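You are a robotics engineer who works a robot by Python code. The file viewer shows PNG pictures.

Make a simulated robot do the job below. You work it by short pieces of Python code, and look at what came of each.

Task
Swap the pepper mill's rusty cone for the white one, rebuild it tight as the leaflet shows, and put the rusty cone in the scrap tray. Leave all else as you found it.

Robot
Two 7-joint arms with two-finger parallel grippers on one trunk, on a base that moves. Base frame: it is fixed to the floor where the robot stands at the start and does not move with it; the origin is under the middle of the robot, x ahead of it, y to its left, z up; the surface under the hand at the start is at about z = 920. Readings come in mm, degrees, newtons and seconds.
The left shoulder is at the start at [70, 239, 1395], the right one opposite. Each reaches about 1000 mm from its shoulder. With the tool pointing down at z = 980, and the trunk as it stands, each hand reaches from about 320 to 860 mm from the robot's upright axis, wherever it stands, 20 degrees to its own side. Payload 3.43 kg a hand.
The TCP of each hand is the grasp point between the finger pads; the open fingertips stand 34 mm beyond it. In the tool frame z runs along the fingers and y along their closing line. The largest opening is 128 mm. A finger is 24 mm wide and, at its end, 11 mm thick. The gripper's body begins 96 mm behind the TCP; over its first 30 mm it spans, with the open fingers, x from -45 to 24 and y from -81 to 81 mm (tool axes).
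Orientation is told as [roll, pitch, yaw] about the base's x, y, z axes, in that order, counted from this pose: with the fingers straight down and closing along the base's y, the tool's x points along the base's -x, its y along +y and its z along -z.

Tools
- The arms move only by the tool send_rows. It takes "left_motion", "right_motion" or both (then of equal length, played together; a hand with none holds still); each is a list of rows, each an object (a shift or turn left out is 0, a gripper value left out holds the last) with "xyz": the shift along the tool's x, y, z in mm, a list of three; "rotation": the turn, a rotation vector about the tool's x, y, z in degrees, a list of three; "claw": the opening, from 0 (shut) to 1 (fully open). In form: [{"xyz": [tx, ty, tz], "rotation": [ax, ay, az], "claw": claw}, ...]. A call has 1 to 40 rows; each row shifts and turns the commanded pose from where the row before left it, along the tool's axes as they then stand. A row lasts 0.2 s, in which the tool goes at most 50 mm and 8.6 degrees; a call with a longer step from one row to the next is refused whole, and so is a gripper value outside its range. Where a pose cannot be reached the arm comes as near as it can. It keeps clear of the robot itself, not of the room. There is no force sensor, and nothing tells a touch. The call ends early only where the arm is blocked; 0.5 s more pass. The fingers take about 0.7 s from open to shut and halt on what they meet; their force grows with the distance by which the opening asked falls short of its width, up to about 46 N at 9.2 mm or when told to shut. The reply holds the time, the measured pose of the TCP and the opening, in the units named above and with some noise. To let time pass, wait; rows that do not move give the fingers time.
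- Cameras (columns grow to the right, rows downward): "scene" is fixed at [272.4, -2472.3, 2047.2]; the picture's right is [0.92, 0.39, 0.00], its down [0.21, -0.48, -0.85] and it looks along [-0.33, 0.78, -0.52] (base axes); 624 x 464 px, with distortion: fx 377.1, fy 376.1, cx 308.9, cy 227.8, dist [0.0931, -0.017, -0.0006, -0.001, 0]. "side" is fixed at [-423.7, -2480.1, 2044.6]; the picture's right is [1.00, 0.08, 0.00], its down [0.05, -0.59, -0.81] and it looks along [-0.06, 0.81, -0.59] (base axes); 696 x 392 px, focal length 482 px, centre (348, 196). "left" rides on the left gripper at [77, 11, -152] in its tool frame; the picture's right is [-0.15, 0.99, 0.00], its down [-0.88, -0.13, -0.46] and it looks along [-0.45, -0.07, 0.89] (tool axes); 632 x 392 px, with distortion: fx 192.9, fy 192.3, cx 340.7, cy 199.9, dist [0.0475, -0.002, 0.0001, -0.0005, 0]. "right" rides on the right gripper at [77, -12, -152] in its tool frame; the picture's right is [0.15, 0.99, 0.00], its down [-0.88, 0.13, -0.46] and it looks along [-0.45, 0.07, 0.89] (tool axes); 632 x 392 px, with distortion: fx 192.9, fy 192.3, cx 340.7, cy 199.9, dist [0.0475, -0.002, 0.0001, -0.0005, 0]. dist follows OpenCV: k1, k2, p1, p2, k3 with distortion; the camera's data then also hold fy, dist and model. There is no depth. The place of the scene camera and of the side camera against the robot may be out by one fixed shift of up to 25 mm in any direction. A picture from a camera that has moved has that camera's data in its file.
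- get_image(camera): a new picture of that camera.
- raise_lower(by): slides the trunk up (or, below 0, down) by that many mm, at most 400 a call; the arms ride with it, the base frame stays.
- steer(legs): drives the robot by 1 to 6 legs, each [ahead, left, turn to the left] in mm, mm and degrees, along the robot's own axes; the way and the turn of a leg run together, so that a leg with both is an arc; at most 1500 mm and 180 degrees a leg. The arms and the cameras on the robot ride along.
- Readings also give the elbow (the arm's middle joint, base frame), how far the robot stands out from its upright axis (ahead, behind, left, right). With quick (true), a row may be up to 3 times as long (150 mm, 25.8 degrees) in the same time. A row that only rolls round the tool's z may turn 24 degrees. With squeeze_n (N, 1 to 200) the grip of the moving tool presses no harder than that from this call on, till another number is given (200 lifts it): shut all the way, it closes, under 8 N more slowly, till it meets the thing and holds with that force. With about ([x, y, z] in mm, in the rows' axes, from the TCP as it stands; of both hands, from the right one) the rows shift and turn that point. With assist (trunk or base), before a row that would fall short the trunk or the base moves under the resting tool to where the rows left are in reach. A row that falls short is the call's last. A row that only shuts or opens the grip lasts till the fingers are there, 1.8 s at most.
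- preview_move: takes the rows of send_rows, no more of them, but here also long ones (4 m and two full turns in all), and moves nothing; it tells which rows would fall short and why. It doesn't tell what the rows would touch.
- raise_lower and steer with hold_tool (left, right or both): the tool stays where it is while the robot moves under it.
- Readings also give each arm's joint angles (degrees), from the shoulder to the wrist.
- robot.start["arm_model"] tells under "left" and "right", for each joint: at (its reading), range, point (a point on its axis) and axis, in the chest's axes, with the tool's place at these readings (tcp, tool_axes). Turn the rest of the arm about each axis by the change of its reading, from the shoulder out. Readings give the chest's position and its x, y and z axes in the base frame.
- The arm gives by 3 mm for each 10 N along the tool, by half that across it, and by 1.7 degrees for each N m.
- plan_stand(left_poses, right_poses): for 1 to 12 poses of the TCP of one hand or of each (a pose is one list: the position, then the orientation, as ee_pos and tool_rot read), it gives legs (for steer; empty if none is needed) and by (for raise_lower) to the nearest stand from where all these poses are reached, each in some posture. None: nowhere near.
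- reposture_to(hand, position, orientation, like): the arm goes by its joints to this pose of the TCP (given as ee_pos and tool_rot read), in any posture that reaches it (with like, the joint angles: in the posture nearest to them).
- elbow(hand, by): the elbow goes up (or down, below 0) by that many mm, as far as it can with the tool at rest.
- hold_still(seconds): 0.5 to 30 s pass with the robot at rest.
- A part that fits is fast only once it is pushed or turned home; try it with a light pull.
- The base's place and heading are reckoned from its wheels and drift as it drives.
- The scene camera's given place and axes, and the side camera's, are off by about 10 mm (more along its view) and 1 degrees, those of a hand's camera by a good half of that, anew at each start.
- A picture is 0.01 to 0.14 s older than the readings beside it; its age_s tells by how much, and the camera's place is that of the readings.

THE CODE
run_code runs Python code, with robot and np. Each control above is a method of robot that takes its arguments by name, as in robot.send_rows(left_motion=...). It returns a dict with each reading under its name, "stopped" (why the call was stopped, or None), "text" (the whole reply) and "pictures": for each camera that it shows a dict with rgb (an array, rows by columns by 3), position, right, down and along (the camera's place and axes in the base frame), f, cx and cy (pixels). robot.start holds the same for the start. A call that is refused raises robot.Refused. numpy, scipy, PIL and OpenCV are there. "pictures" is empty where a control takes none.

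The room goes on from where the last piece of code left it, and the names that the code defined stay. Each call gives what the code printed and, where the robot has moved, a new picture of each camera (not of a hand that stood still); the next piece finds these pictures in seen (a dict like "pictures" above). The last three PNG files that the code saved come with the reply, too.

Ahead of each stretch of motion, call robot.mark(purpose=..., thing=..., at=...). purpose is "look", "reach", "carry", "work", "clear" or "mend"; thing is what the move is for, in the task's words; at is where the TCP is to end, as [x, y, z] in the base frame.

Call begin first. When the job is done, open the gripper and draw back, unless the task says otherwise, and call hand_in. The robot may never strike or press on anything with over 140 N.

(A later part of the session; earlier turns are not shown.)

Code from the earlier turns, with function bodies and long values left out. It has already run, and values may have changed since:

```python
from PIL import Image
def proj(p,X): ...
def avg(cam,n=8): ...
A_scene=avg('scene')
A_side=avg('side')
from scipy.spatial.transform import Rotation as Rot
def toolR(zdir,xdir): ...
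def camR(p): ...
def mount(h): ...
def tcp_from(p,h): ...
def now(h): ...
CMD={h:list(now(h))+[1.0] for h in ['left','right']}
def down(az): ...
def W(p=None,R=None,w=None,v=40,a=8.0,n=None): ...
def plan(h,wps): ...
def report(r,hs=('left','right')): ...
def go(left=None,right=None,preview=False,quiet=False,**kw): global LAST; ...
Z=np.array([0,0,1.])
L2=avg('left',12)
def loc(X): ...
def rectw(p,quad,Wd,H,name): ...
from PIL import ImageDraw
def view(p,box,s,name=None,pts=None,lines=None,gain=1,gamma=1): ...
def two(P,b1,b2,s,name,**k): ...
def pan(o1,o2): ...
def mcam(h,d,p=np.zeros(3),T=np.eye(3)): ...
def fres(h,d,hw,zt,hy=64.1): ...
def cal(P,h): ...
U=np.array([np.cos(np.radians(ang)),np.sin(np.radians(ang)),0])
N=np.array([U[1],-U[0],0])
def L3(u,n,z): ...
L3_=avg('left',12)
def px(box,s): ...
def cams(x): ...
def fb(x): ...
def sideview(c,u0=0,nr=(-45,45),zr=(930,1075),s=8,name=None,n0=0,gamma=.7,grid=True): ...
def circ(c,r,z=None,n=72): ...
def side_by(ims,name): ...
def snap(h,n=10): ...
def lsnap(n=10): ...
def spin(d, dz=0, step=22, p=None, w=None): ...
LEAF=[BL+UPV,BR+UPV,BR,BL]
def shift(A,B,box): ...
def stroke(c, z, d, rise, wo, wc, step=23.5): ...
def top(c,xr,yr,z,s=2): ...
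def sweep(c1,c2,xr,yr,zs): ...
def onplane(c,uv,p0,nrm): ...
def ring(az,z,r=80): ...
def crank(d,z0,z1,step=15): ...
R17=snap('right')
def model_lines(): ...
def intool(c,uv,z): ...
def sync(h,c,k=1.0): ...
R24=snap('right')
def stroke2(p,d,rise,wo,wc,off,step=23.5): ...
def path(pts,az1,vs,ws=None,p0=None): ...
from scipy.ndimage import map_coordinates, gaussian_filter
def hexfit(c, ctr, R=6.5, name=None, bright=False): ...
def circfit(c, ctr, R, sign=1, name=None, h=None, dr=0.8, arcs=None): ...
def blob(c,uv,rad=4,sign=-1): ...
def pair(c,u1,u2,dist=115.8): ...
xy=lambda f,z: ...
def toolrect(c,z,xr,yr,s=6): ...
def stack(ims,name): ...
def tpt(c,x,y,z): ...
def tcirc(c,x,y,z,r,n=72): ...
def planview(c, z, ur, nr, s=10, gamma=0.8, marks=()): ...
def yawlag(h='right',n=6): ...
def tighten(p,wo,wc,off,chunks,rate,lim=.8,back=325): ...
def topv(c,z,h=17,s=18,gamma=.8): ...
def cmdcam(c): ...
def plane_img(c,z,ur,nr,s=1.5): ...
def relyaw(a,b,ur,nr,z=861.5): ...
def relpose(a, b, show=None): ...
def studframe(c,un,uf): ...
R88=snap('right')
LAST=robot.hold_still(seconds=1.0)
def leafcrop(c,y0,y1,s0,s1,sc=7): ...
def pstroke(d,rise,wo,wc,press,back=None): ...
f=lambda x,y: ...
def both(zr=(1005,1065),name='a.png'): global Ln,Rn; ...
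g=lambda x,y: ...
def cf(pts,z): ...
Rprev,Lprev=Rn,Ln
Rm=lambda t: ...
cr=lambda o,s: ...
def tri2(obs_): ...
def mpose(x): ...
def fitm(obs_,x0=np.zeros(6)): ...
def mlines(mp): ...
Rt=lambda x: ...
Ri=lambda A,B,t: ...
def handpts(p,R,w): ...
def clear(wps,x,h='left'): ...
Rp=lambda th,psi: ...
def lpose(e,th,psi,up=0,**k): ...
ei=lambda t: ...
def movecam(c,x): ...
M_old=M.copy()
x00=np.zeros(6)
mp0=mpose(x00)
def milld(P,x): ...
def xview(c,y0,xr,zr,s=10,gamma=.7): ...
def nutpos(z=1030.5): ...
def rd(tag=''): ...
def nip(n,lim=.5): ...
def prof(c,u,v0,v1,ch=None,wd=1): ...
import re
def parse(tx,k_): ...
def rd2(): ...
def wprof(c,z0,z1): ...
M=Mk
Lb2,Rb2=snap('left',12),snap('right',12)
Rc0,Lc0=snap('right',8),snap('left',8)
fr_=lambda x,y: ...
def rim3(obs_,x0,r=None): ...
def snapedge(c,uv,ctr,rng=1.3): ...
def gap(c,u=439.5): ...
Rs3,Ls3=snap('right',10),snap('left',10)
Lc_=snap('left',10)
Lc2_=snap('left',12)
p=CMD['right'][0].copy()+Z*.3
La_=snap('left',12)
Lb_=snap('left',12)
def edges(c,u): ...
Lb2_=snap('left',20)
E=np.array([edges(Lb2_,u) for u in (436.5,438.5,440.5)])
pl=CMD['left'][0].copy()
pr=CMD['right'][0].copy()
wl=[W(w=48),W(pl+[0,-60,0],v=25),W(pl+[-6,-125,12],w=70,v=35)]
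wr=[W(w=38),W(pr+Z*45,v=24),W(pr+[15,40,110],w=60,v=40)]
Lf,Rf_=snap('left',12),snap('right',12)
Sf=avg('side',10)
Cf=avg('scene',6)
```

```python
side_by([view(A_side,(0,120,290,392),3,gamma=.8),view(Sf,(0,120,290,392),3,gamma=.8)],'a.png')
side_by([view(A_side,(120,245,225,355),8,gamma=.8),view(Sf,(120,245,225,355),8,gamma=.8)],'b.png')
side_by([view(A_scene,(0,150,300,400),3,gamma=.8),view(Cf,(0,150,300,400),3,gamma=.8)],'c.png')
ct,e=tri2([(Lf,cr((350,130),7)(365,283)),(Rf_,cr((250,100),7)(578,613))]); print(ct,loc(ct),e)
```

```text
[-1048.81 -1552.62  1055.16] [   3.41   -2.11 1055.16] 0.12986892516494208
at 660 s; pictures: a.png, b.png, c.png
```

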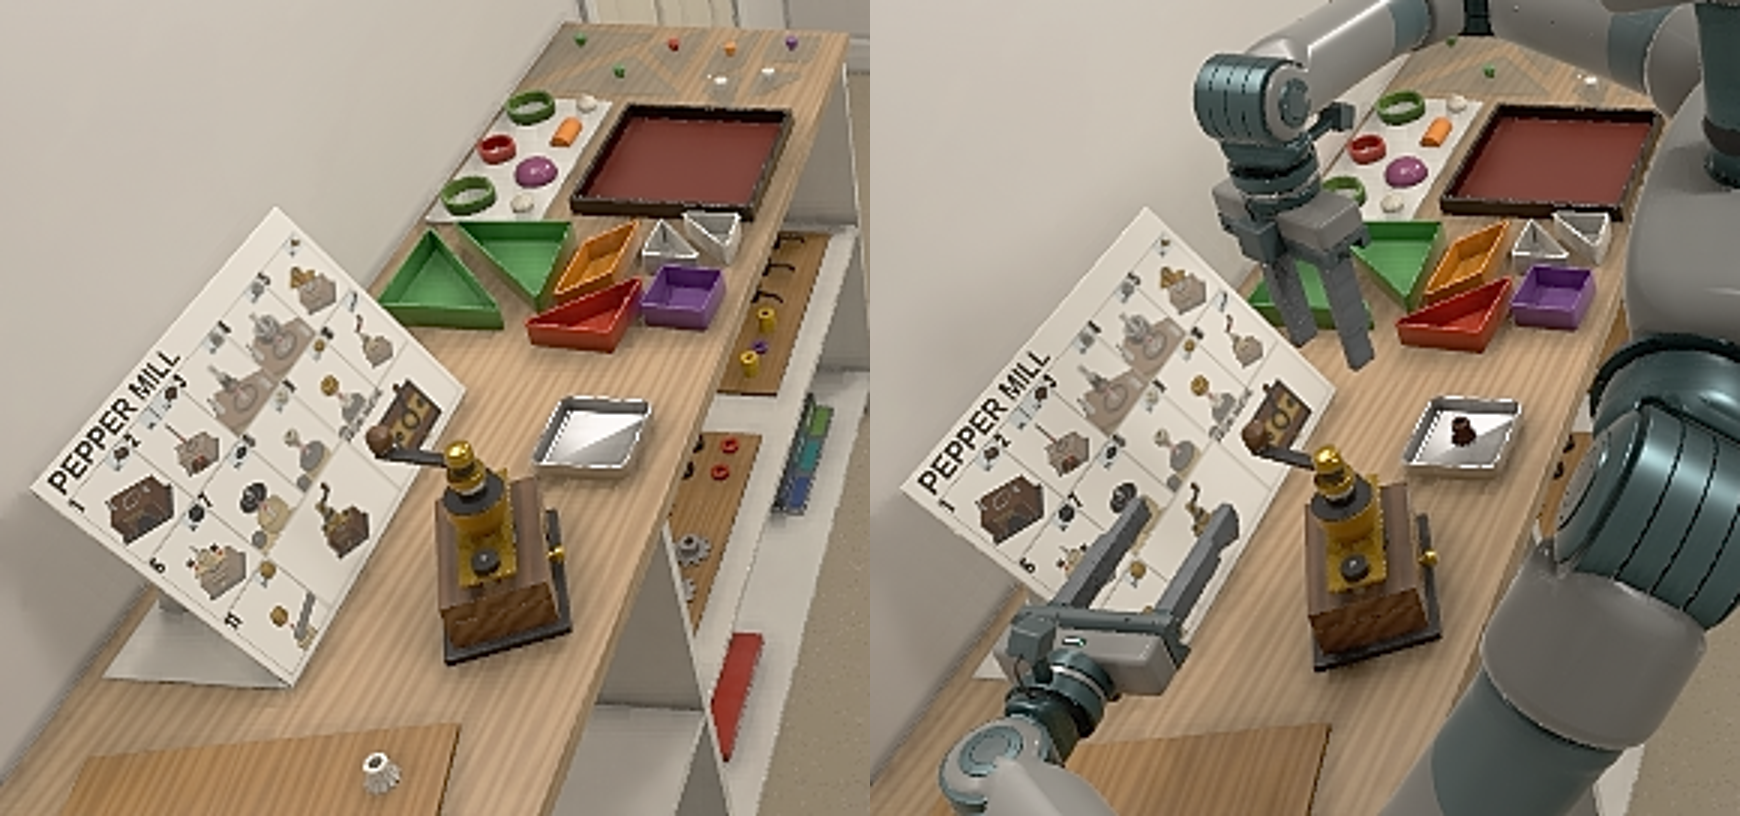

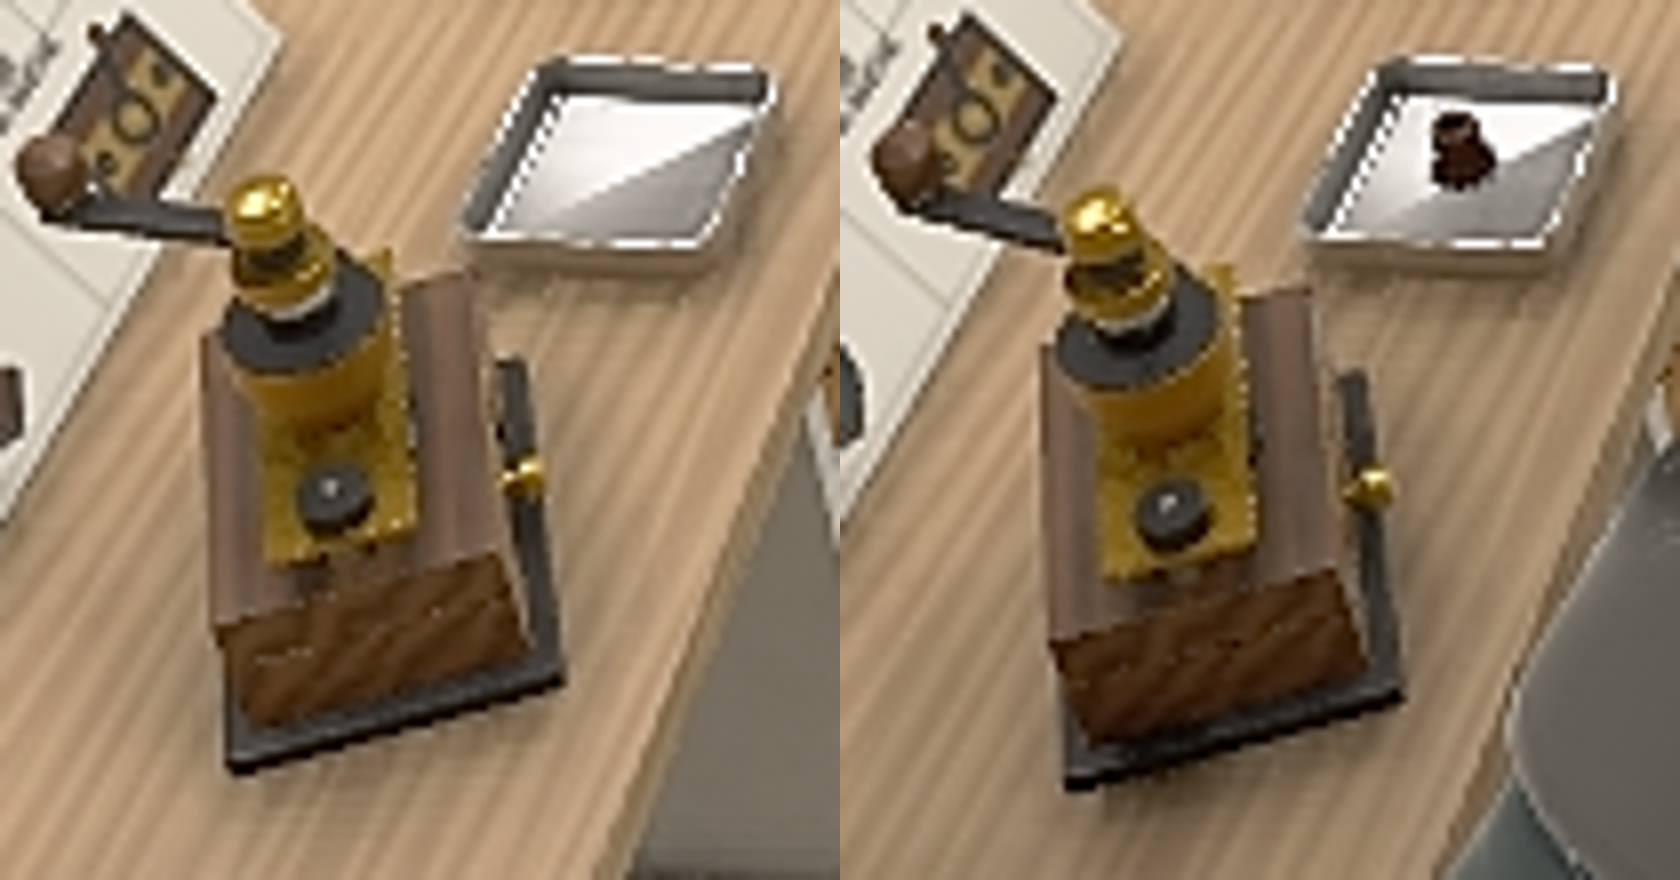

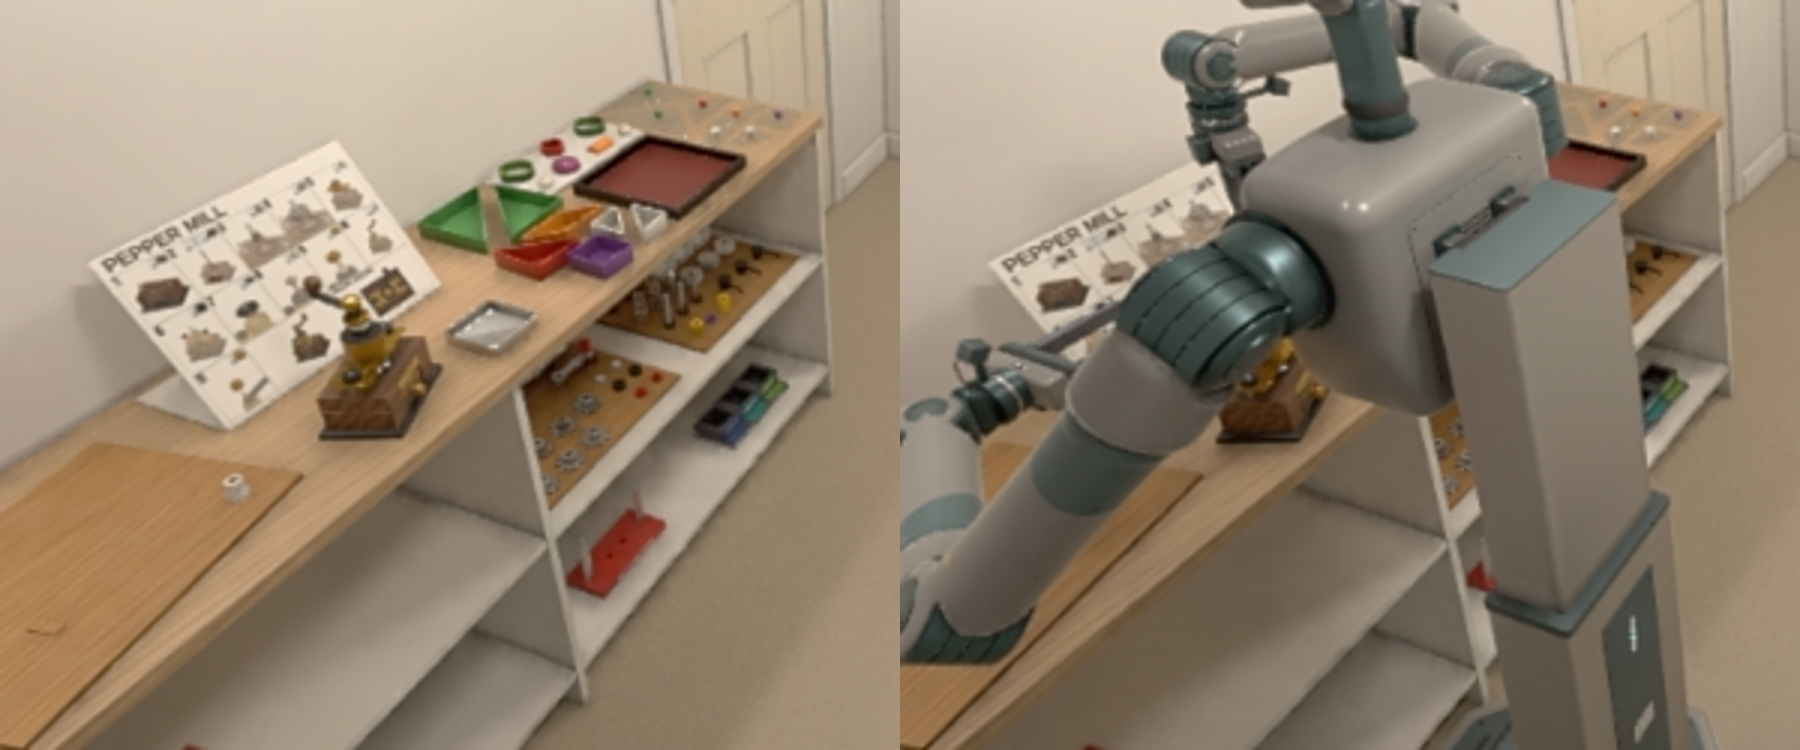

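```python
def drawview(c,Mx,name=None,z=890,s=10):
    P=lambda u,n:Mx+u*U+n*N+z*Z
    o=rectw(c,[P(45,95),P(-45,95),P(-45,35),P(45,35)],90*s//2*2+1,60*s+1,None); im=Image.fromarray((255*(o/255.)**.7).astype(np.uint8)); d=ImageDraw.Draw(im)
    for n in range(40,96,5): d.line([0,(95-n)*s,12,(95-n)*s],fill=(255,0,0)); d.text((14,(95-n)*s-5),str(n),fill=(255,0,0))
    return im
cands=[(n_,globals()[n_]) for n_ in globals() if re.fullmatch(r'R\d+',n_) and isinstance(globals()[n_],dict) and 'T' in globals()[n_]]
for n_,c in cands:
    az=np.degrees(np.arctan2(c['T'][1,0],c['T'][0,0]))
    if -10<az<60 and np.hypot(*(c['tcp']-M)[:2])<30: print(n_,c['t'],round(az),np.round(c['tcp']))
side_by([view(c,(300,95,380,145),11,gamma=.7) for c in (Rprev,Rb2)],'a.png')
side_by([view(c,(310,95,370,135),14,gamma=.7) for c in (R17,R88)],'b.png')
```

```text
R23 115.9 26 [-1050. -1549.  1100.]
R24 120.4 26 [-1047. -1549.  1104.]
R87 433.2 25 [-1044. -1548.  1101.]
R88 435.2 25 [-1044. -1550.  1066.]
R89 436.9 25 [-1044. -1550.  1039.]
at 660 s; pictures: a.png, b.png
```

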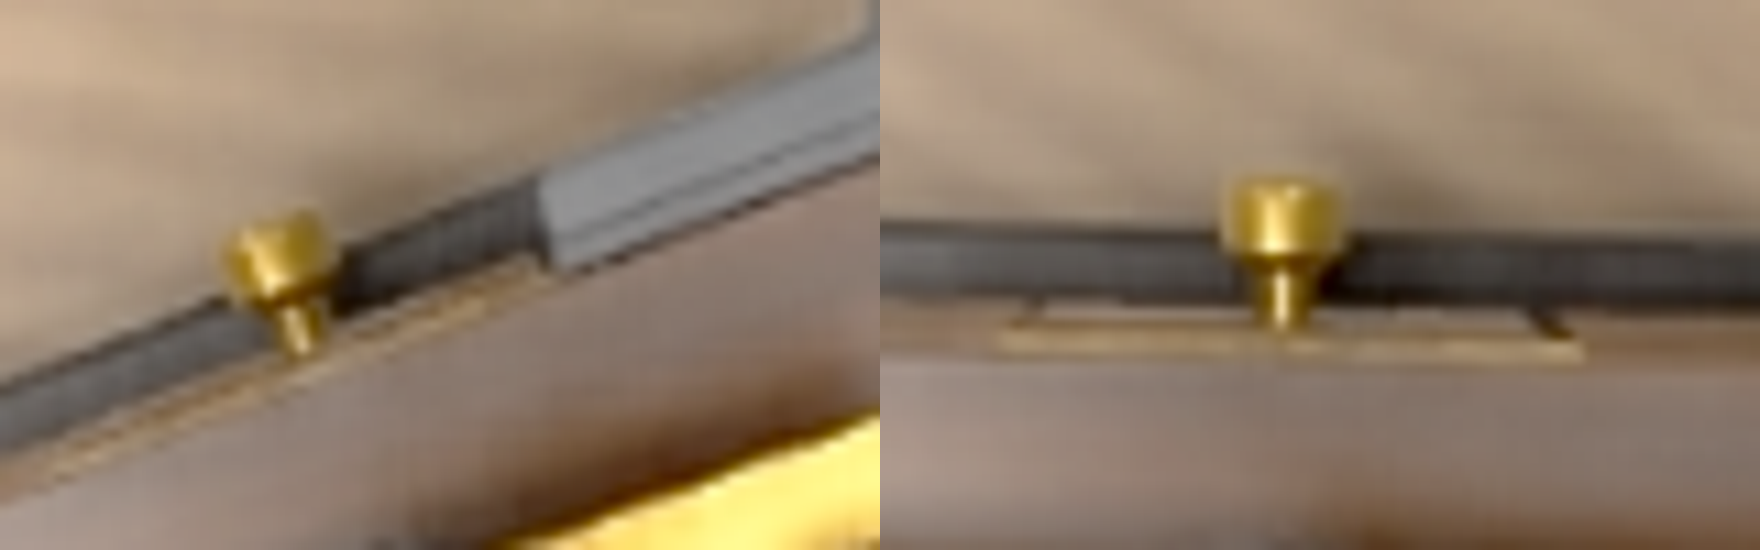

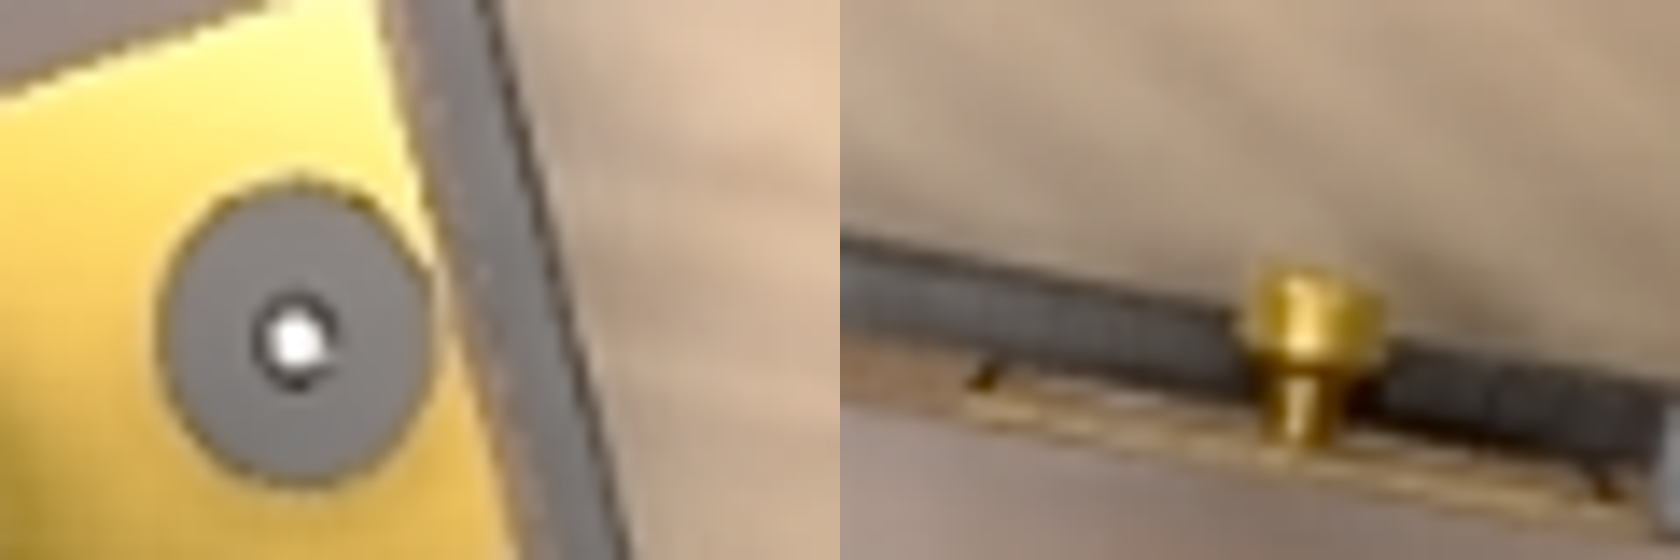

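```python
ims=[]
for c,Mx in ((R24,M_old),(R88,M_old),(Rprev,M_old),(Rb2,M),(Rc0,M),(Rf_,M)):
    P=lambda u,n,z=888:Mx+u*U+n*N+z*Z
    # edge of the base (z 872) and end of the knob (z 888), along n
    def pr(u0,z,ch):
        ns=np.arange(44,85,.1); g=c['rgb'].astype(float); g=g.mean(2) if ch=='g' else g[...,0]-g[...,2]
        return ns,np.mean([map_coordinates(g,proj(c,np.array([P(u,n,z) for n in ns]))[:,::-1].T,order=3) for u in u0],0)
    ns,a=pr([20,24,28,-20,-24,-28],872,'g'); G=np.gradient(a); m=(ns>54)&(ns<66); eb=ns[m][np.argmax(G[m])]
    ns,a=pr([-2,0,2],888,'y'); G=np.gradient(a); m=(ns>64); ek=ns[m][np.argmin(G[m])]
    print(c['t'],'base edge',round(eb,1),'knob end',round(ek,1),'diff',round(ek-eb,1))
    ims.append(drawview(c,Mx,z=888,s=6))
im=Image.new('RGB',(3*545,2*365))
for i,a in enumerate(ims): im.paste(a,((i%3)*545,(i//3)*365))
im.save('a.png')
def leafp(): pass
```

```text
120.4 base edge 58.3 knob end 64.0 diff 5.7
435.2 base edge 59.9 knob end 65.3 diff 5.4
520.6 base edge 58.8 knob end 65.5 diff 6.7
589.7 base edge 58.9 knob end 65.3 diff 6.4
591.5 base edge 59.1 knob end 64.9 diff 5.8
659.9 base edge 60.1 knob end 66.4 diff 6.3
at 660 s; pictures: a.png
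```

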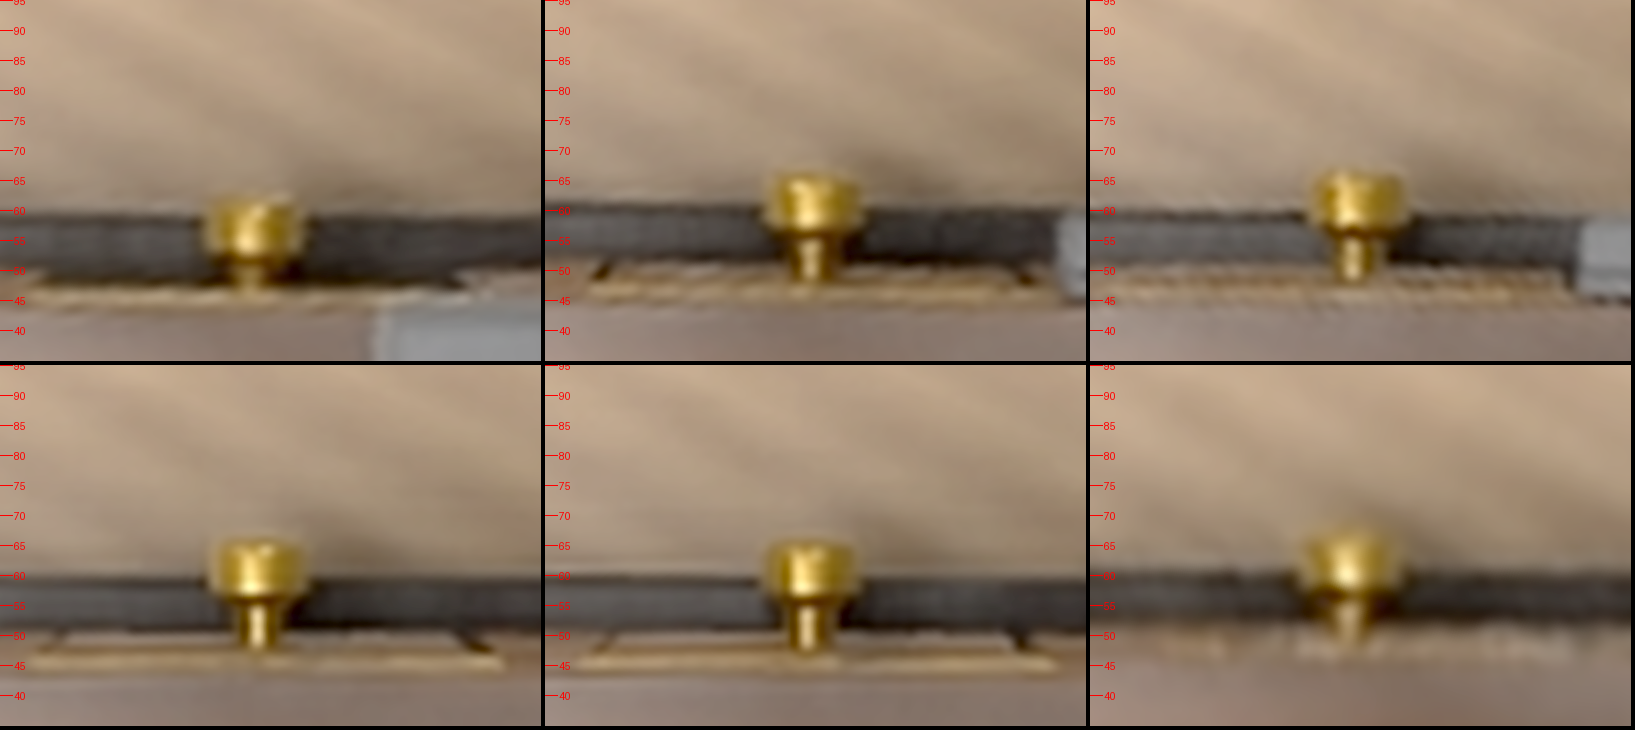

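```python
ims=[]; lab=[]
allc=[(n_,globals()[n_]) for n_ in globals() if re.fullmatch(r'R\d+',n_) and isinstance(globals()[n_],dict) and 'rgb' in globals()[n_] and 'position' in globals()[n_]]
for n_,c in allc:
    q=np.array(c['position'])-M_old; 
    X=M_old+N*60+Z*888; d=X-np.array(c['position']); 
    if d@np.array(c['along'])<50: continue
    uv=np.ravel(proj(c,X))
    if q@N>45 and np.linalg.norm(d)<520 and 20<uv[0]<610 and 10<uv[1]<255:
        a=drawview(c,M_old,z=888,s=4); ImageDraw.Draw(a).text((60,4),f"{n_} t={c.get('t')} n={q@N:.0f}",fill=(0,0,0)); ims.append(a); lab.append(n_)
print(lab)
ims=ims[:25]
im=Image.new('RGB',(5*362,((len(ims)+4)//5)*242))
for i,a in enumerate(ims): im.paste(a,((i%5)*362,(i//5)*242))
im.save('a.png')
side_by([view(c,(170,290,200,320),24,gamma=.7) for c in (A_side,Sf)],'b.png')
view(A_scene,(115,265,155,300),24,'c.png',gamma=.7)
```

```text
['R2', 'R5', 'R6', 'R7', 'R23', 'R24', 'R57', 'R87', 'R88', 'R89', 'R93', 'R95', 'R112']
at 660 s; pictures: a.png, b.png, c.png
```

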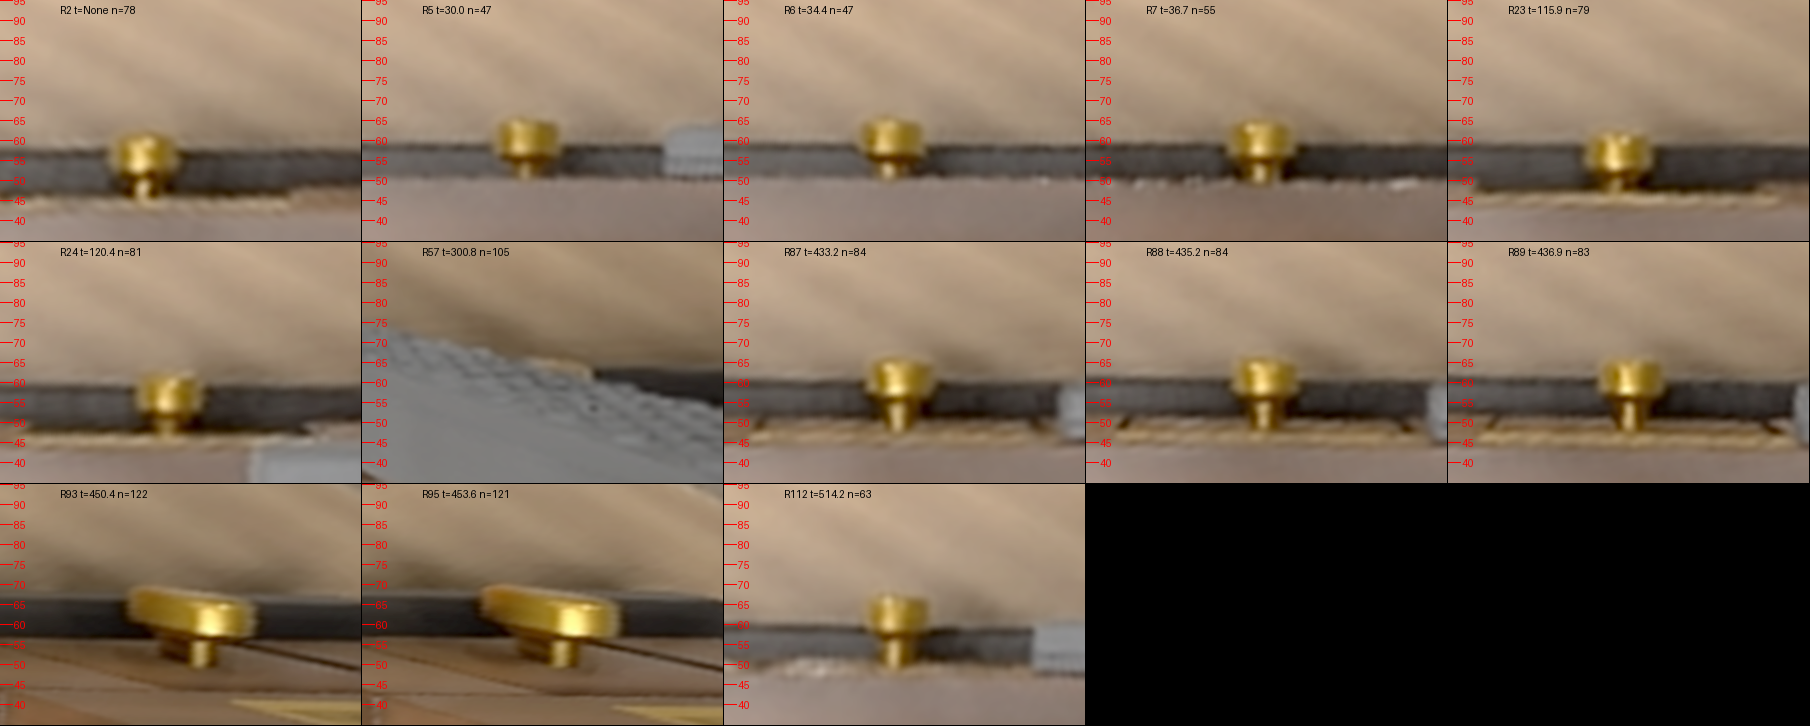

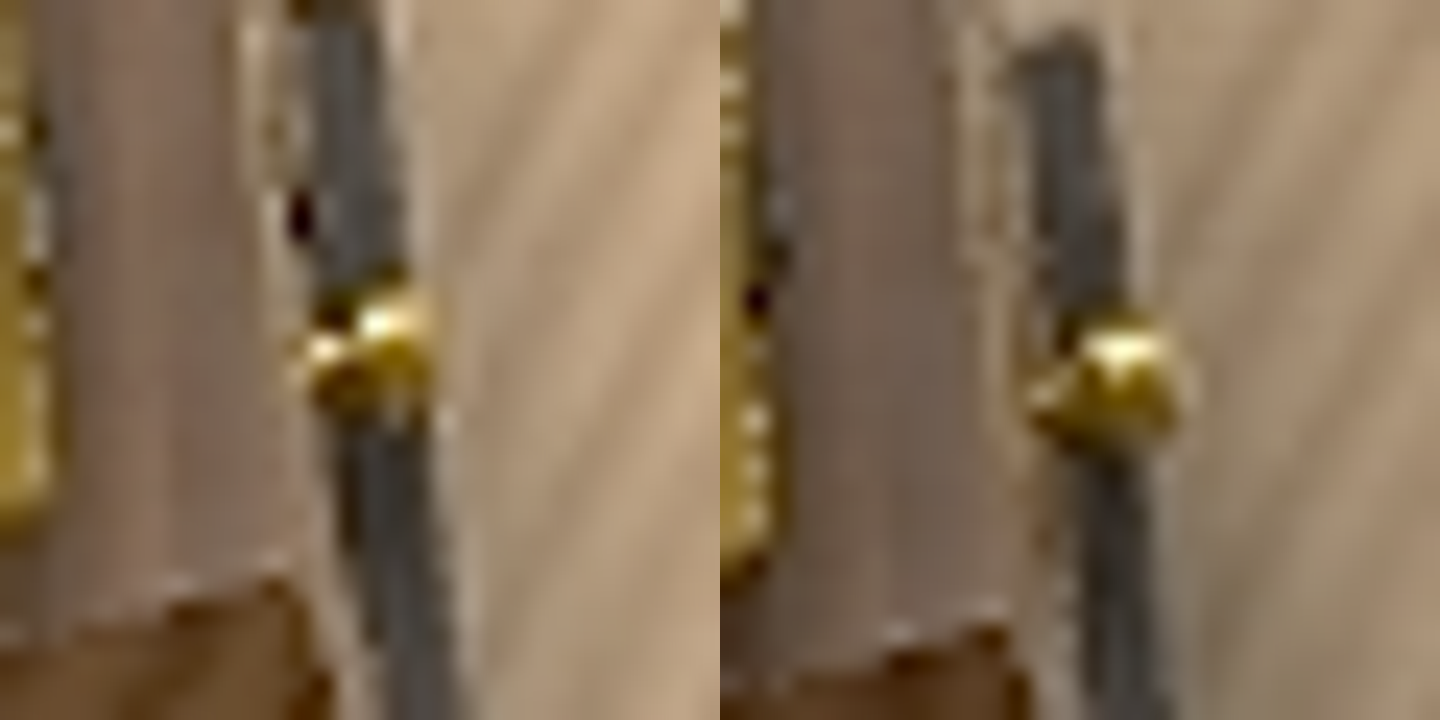

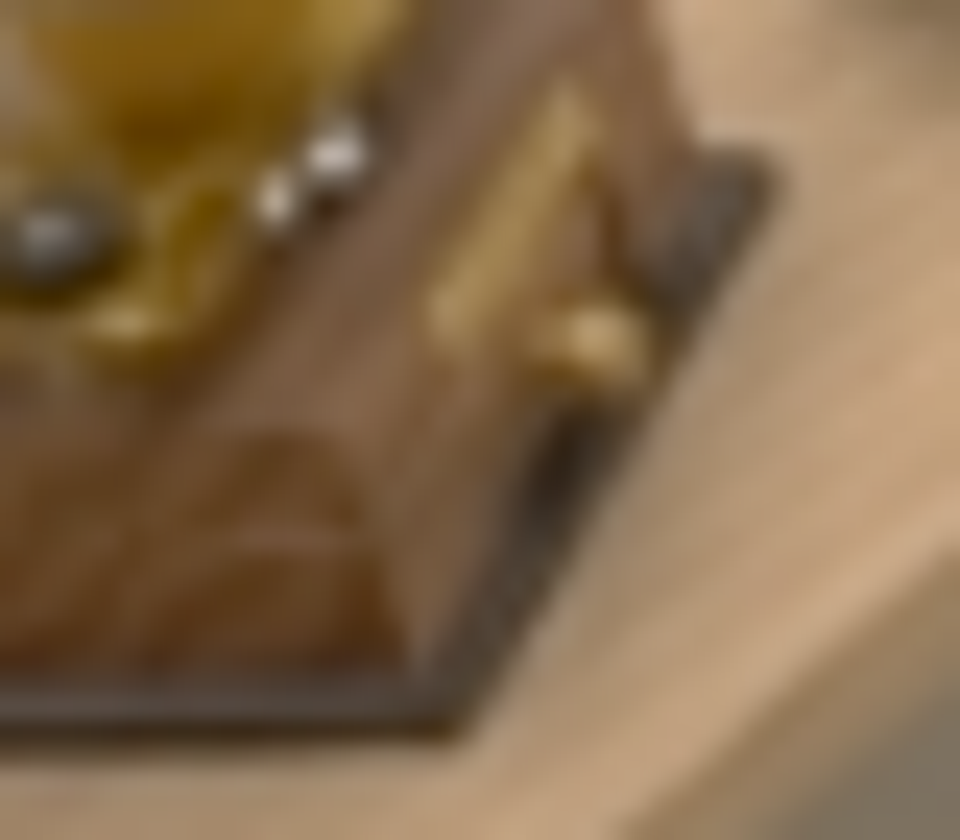

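```python
def drawer(c,Mx,zk=888):
    P=lambda u,n,z:Mx+u*U+n*N+z*Z
    g=c['rgb'].astype(float); G=g.mean(2); Yl=g[...,1]-g[...,2]
    ns=np.arange(44,80,.1)
    smp=lambda im,us,z:np.mean([map_coordinates(im,proj(c,np.array([P(u,n,z) for n in ns]))[:,::-1].T,order=3) for u in us],0)
    # u of knob
    us=np.arange(-20,20,.25); y=np.mean([map_coordinates(Yl,proj(c,np.array([P(u,n,zk) for u in us]))[:,::-1].T,order=1) for n in (57,59,61)],0); y=np.clip(y-(y.max()+y.min())/2,0,None); uk=(us*y).sum()/y.sum()
    a=smp(G,uk+np.array([16,19,22,25,-16,-19,-22]),872); d=np.gradient(a); m=(ns>53)&(ns<65); w=np.where(d[m]>.4*d[m].max(),d[m],0); eb=(ns[m]*w).sum()/w.sum()
    a=smp(Yl,uk+np.array([-4,-2,0,2,4]),zk); d=-np.gradient(a); m=(ns>58); w=np.where(d[m]>.4*d[m].max(),d[m],0); ek=(ns[m]*w).sum()/w.sum()
    a=smp(Yl,uk+np.array([-6,-5.5,5.5,6]),zk); d=np.gradient(a); m=(ns>49)&(ns<61); w=np.where(d[m]>.4*d[m].max(),d[m],0); es=(ns[m]*w).sum()/w.sum()
    return round(uk,1),round(eb,1),round(ek-eb,2),round(es-eb,2),round((ek+es)/2-eb,2)
for n_,Mx in [(k_,M_old) for k_ in ('R2','R5','R6','R7','R23','R24','R87','R88','R89','R112','Rprev')]+[(k_,M) for k_ in ('Ra0','Rb1','Rb2','Rc0','Rf_')]:
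    c=globals()[n_]; print(n_,c.get('t'),'cam n,z',round((np.array(c['position'])-Mx)@N),round(c['position'][2]),drawer(c,Mx))
Lp=rectw(Lprev,[LEAF[0],LEAF[1],LEAF[2],LEAF[3]],1400,1000,None) if False else None
print(LEAF)
ims=[]
for c in (L2,L3_,Lprev):
    try: ims.append(leafcrop(c,LEAF[3][1],LEAF[3][1]+(LEAF[2][1]-LEAF[3][1])*.42,.52,.88,5))
    except Exception as e: print(e)
im=Image.new('RGB',(max(i.width for i in ims),sum(i.height for i in ims))); y=0
for i in ims: im.paste(i,(0,y)); y+=i.height
im.save('a.png')
```

```text
R2 None cam n,z 78 1301 (np.float64(9.6), np.float64(57.1), np.float64(3.57), np.float64(-4.75), np.float64(-0.59))
R5 30.0 cam n,z 47 1227 (np.float64(4.8), np.float64(59.8), np.float64(4.73), np.float64(-3.14), np.float64(0.8))
R6 34.4 cam n,z 47 1227 (np.float64(4.0), np.float64(59.9), np.float64(4.76), np.float64(-3.03), np.float64(0.87))
R7 36.7 cam n,z 55 1226 (np.float64(1.8), np.float64(59.5), np.float64(4.7), np.float64(-3.44), np.float64(0.63))
R23 115.9 cam n,z 79 1246 (np.float64(3.2), np.float64(58.2), np.float64(2.84), np.float64(-5.65), np.float64(-1.4))
R24 120.4 cam n,z 81 1250 (np.float64(3.6), np.float64(58.5), np.float64(2.65), np.float64(-6.06), np.float64(-1.7))
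R87 433.2 cam n,z 84 1247 (np.float64(1.9), np.float64(59.3), np.float64(5.75), np.float64(-2.54), np.float64(1.6))
R88 435.2 cam n,z 84 1213 (np.float64(1.1), np.float64(59.9), np.float64(5.43), np.float64(-2.83), np.float64(1.3))
R89 436.9 cam n,z 83 1185 (np.float64(0.1), np.float64(59.8), np.float64(5.37), np.float64(-2.89), np.float64(1.24))
R112 514.2 cam n,z 63 1238 (np.float64(2.9), np.float64(59.6), np.float64(6.66), np.float64(-0.93), np.float64(2.86))
Rprev 520.6 cam n,z 76 1214 (np.float64(1.5), np.float64(59.0), np.float64(6.53), np.float64(-1.47), np.float64(2.53))
Ra0 549.2 cam n,z 80 1196 (np.float64(1.5), np.float64(60.1), np.float64(6.45), np.float64(-1.94), np.float64(2.25))
Rb1 571.7 cam n,z 81 1195 (np.float64(4.1), np.float64(59.7), np.float64(6.18), np.float64(-2.18), np.float64(2.0))
Rb2 589.7 cam n,z 79 1195 (np.float64(3.0), np.float64(58.9), np.float64(6.26), np.float64(-2.06), np.float64(2.1))
Rc0 591.5 cam n,z 80 1194 (np.float64(1.8), np.float64(59.0), np.float64(5.91), np.float64(-2.32), np.float64(1.8))
Rf_ 659.9 cam n,z 84 1337 (np.float64(2.0), np.float64(60.1), np.float64(6.5), np.float64(-2.17), np.float64(2.16))
[array([-1368.67, -1686.11,  1112.5 ]), array([-1375.99, -1267.88,  1112.79]), array([-1209.99, -1265.88,   864.79]), array([-1202.67, -1684.11,   864.5 ])]
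at 660 s; pictures: a.png
```

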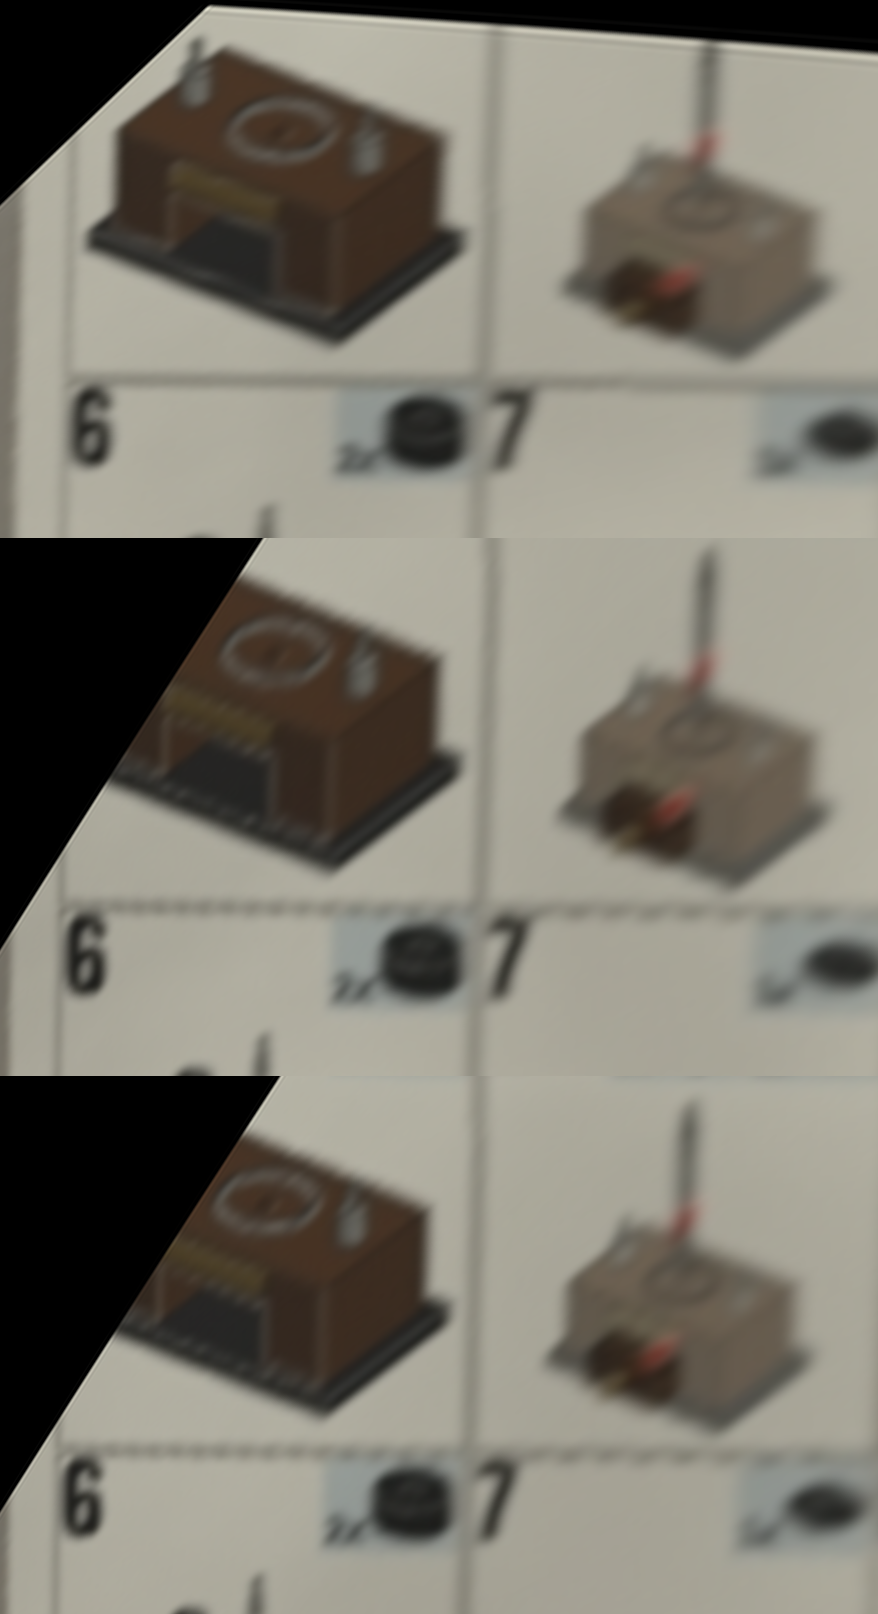

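```python
tl=np.radians(20); RD=toolR(-np.sin(tl)*N-np.cos(tl)*Z,N)
edge=np.array([-12,0,34.])
tcpfor=lambda u,n,z:L3(u,n,z)-RD@edge
pr,Rr0=CMD['right'][0].copy(),CMD['right'][1].copy()
wr=[W(tcpfor(8,88,1075),Ri(Rr0,RD,.6),w=30,v=40),W(tcpfor(2,84,960),RD,w=4,v=42),W(tcpfor(2,76,891),v=24)]
print(clear(wr+[W(tcpfor(2,62,891))],x00,'right'), tcpfor(2,76,891))
go(right=wr+[W(tcpfor(2,62,891))],preview=True)
```

```text
[np.float64(75.0), np.float64(44.0), np.float64(4.0), np.float64(-10.0)] [ -956.89 -1510.72   918.85]
11 every row is in reach
at 660 s; pictures: scene, side
```

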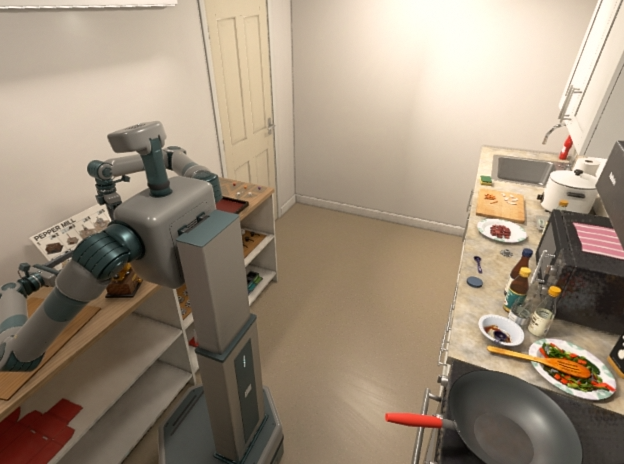

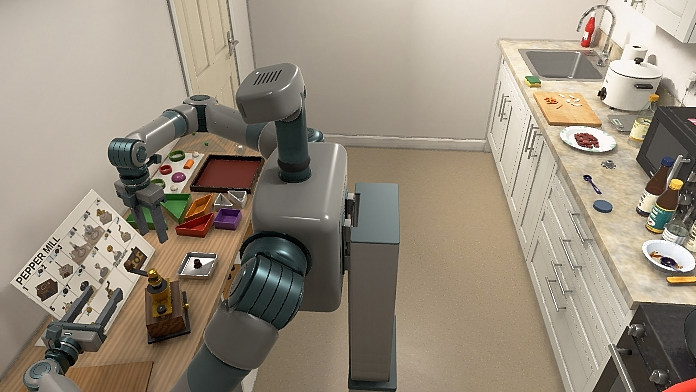

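```python
robot.mark(purpose="reach",thing="pepper mill's drawer",at=list(tcpfor(2,63,891)))
wr=[W(tcpfor(8,88,1075),Ri(Rr0,RD,.6),w=40,v=40),W(tcpfor(2,85,960),RD,w=24,v=42),W(tcpfor(2,79,894),v=24)]
go(right=wr)
Rd=snap('right',12); Sd=avg('side',8)
E=tpt(Rd,-12,0,34); print('edge',loc(E),'cmd',loc(CMD['right'][0]+RD@edge))
view(Rd,(270,150,410,270),8,'a.png',gamma=.7,lines=mlines(mp0),pts=[L3(2,66.3,888),E])
view(Sd,(150,260,230,340),11,'b.png',gamma=.7)
```

```text
t 661.3 stopped None {'right hand out of reach, approached as far as the arm can': 'row 4 (row 4: joint 4 at its end (1 is at the shoulder); short by 3.0 mm and 1.0 degrees)', "right joints allow a turn about the tool's z of": [130.0, -250.0]} 
right cam-tcp [ -948.91 -1502.64  1102.61] read [-950.2, -1502.5, 1103.3] err [  5.26   6.8  180.77] rot [ 6.14 -6.16 17.17] w 39.9 q [72.9, 47.1, -82.8, 144.3, 68.2, -90.8, 53.6]
edge [   1.57   91.06 1072.04] cmd [  2.  79. 894.]
at 661 s; pictures: scene, right, left, side, a.png, b.png
```

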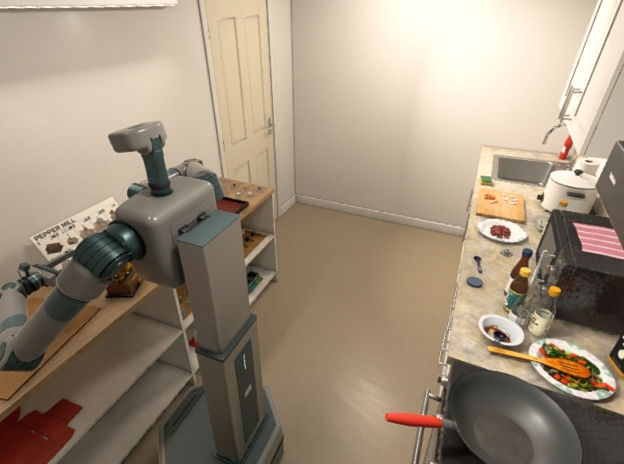

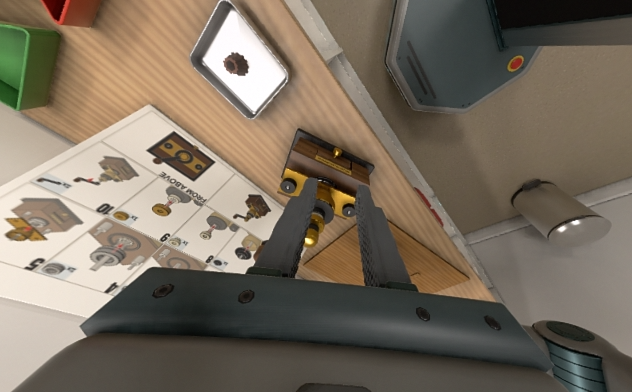

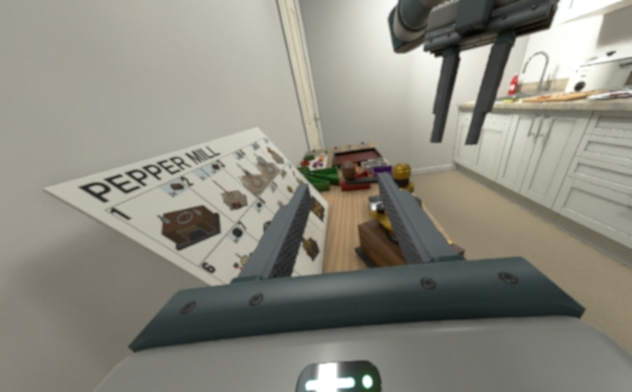

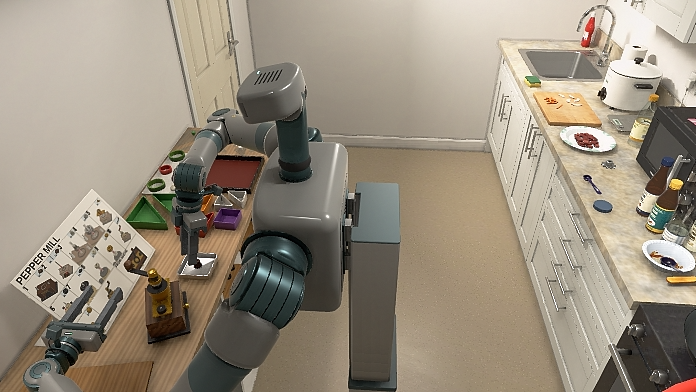

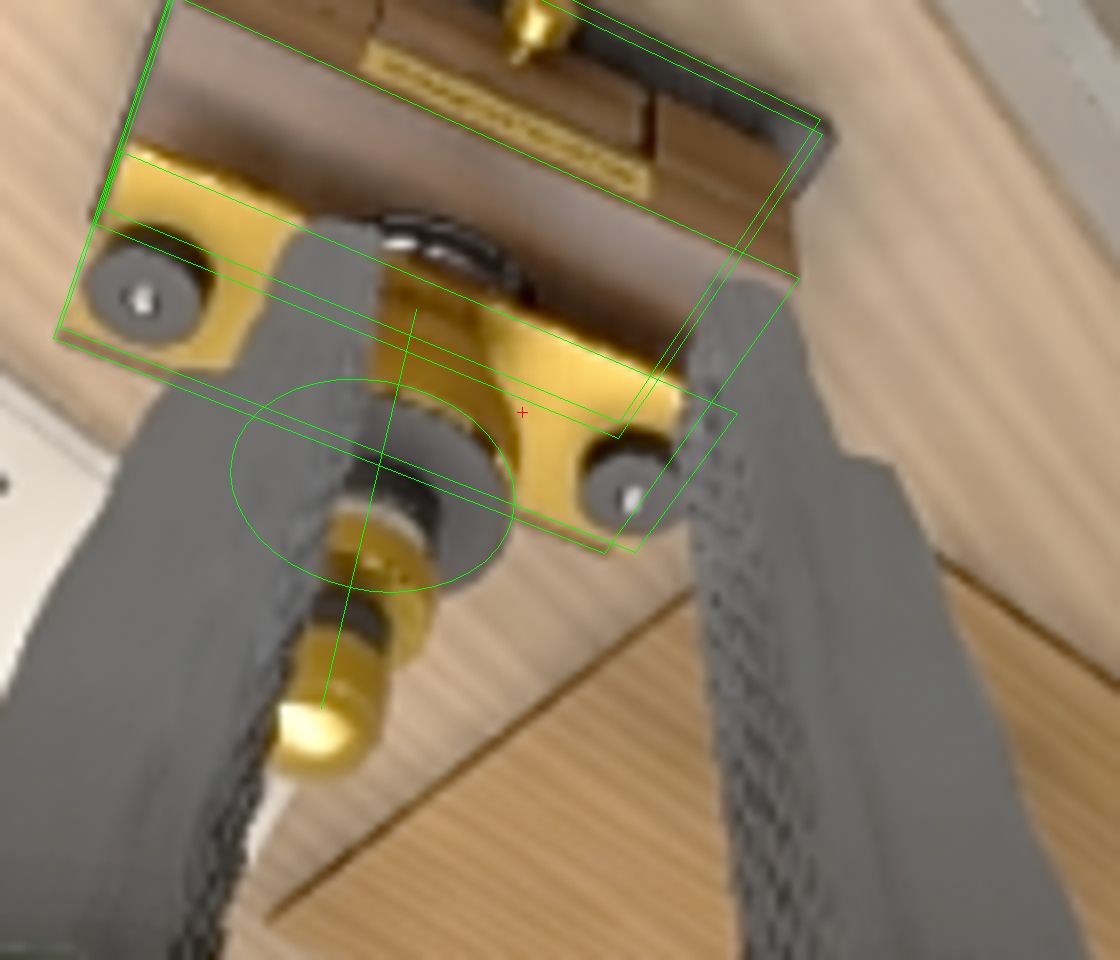

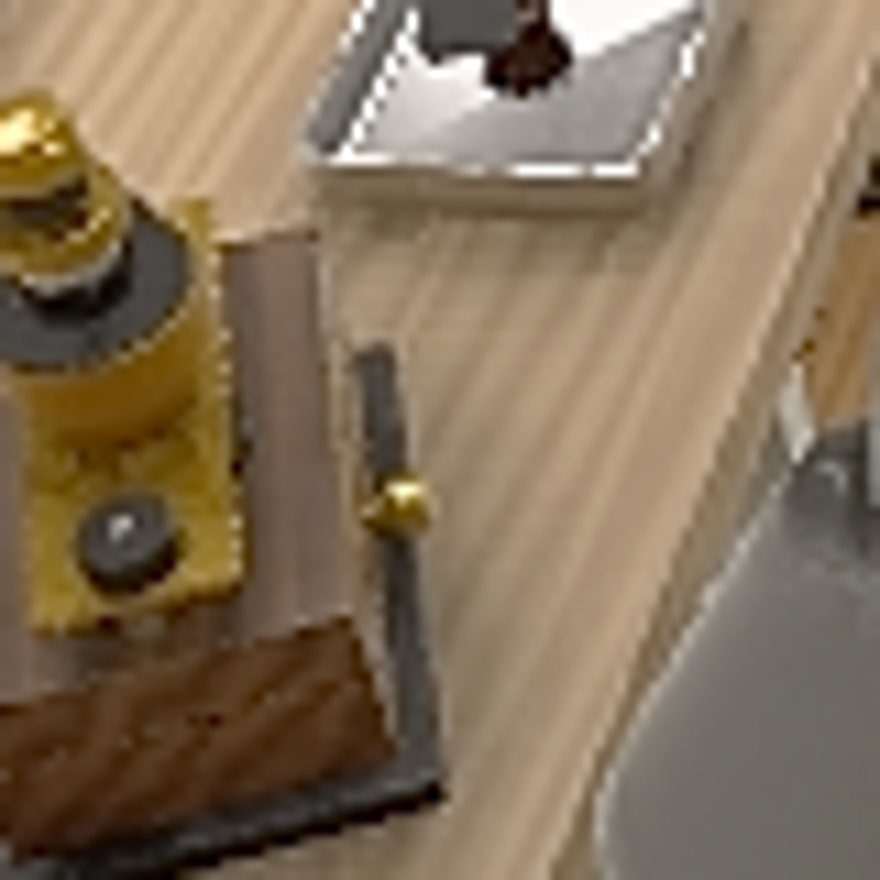

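```python
ps_=[tcp_from(robot.get_image(camera='right')['pictures']['right'],'right') for i in range(10)]
pm=(np.mean([a for a,b in ps_],0)+np.array(LAST['right_ee_pos']))/2; Tm=Rot.from_matrix([b for a,b in ps_]).mean().as_matrix()
print(pm,tcpfor(8,88,1075)+0, np.degrees(Rot.from_matrix(Tm@Ri(Rr0,RD,.6).T).as_rotvec()))
CMD['right']=[pm+np.array([-.7,.5,3.3]),Tm,40/128]
wr=[W(tcpfor(4,86,1010),Ri(Tm,RD,.25),w=32,v=34),W(tcpfor(2,85,945),RD,w=24,v=26),W(tcpfor(2,80,897),v=24)]
print(clear(wr,x00,'right'))
go(right=wr+[W(tcpfor(2,62,891))],preview=True)
```

```text
[ -949.56 -1502.57  1102.96] [ -948.6  -1500.17  1102.85] [ 0.25 -0.52  0.25]
[np.float64(58.0), np.float64(37.3), np.float64(8.0)]
10 every row is in reach
at 661 s; pictures: scene, side
```

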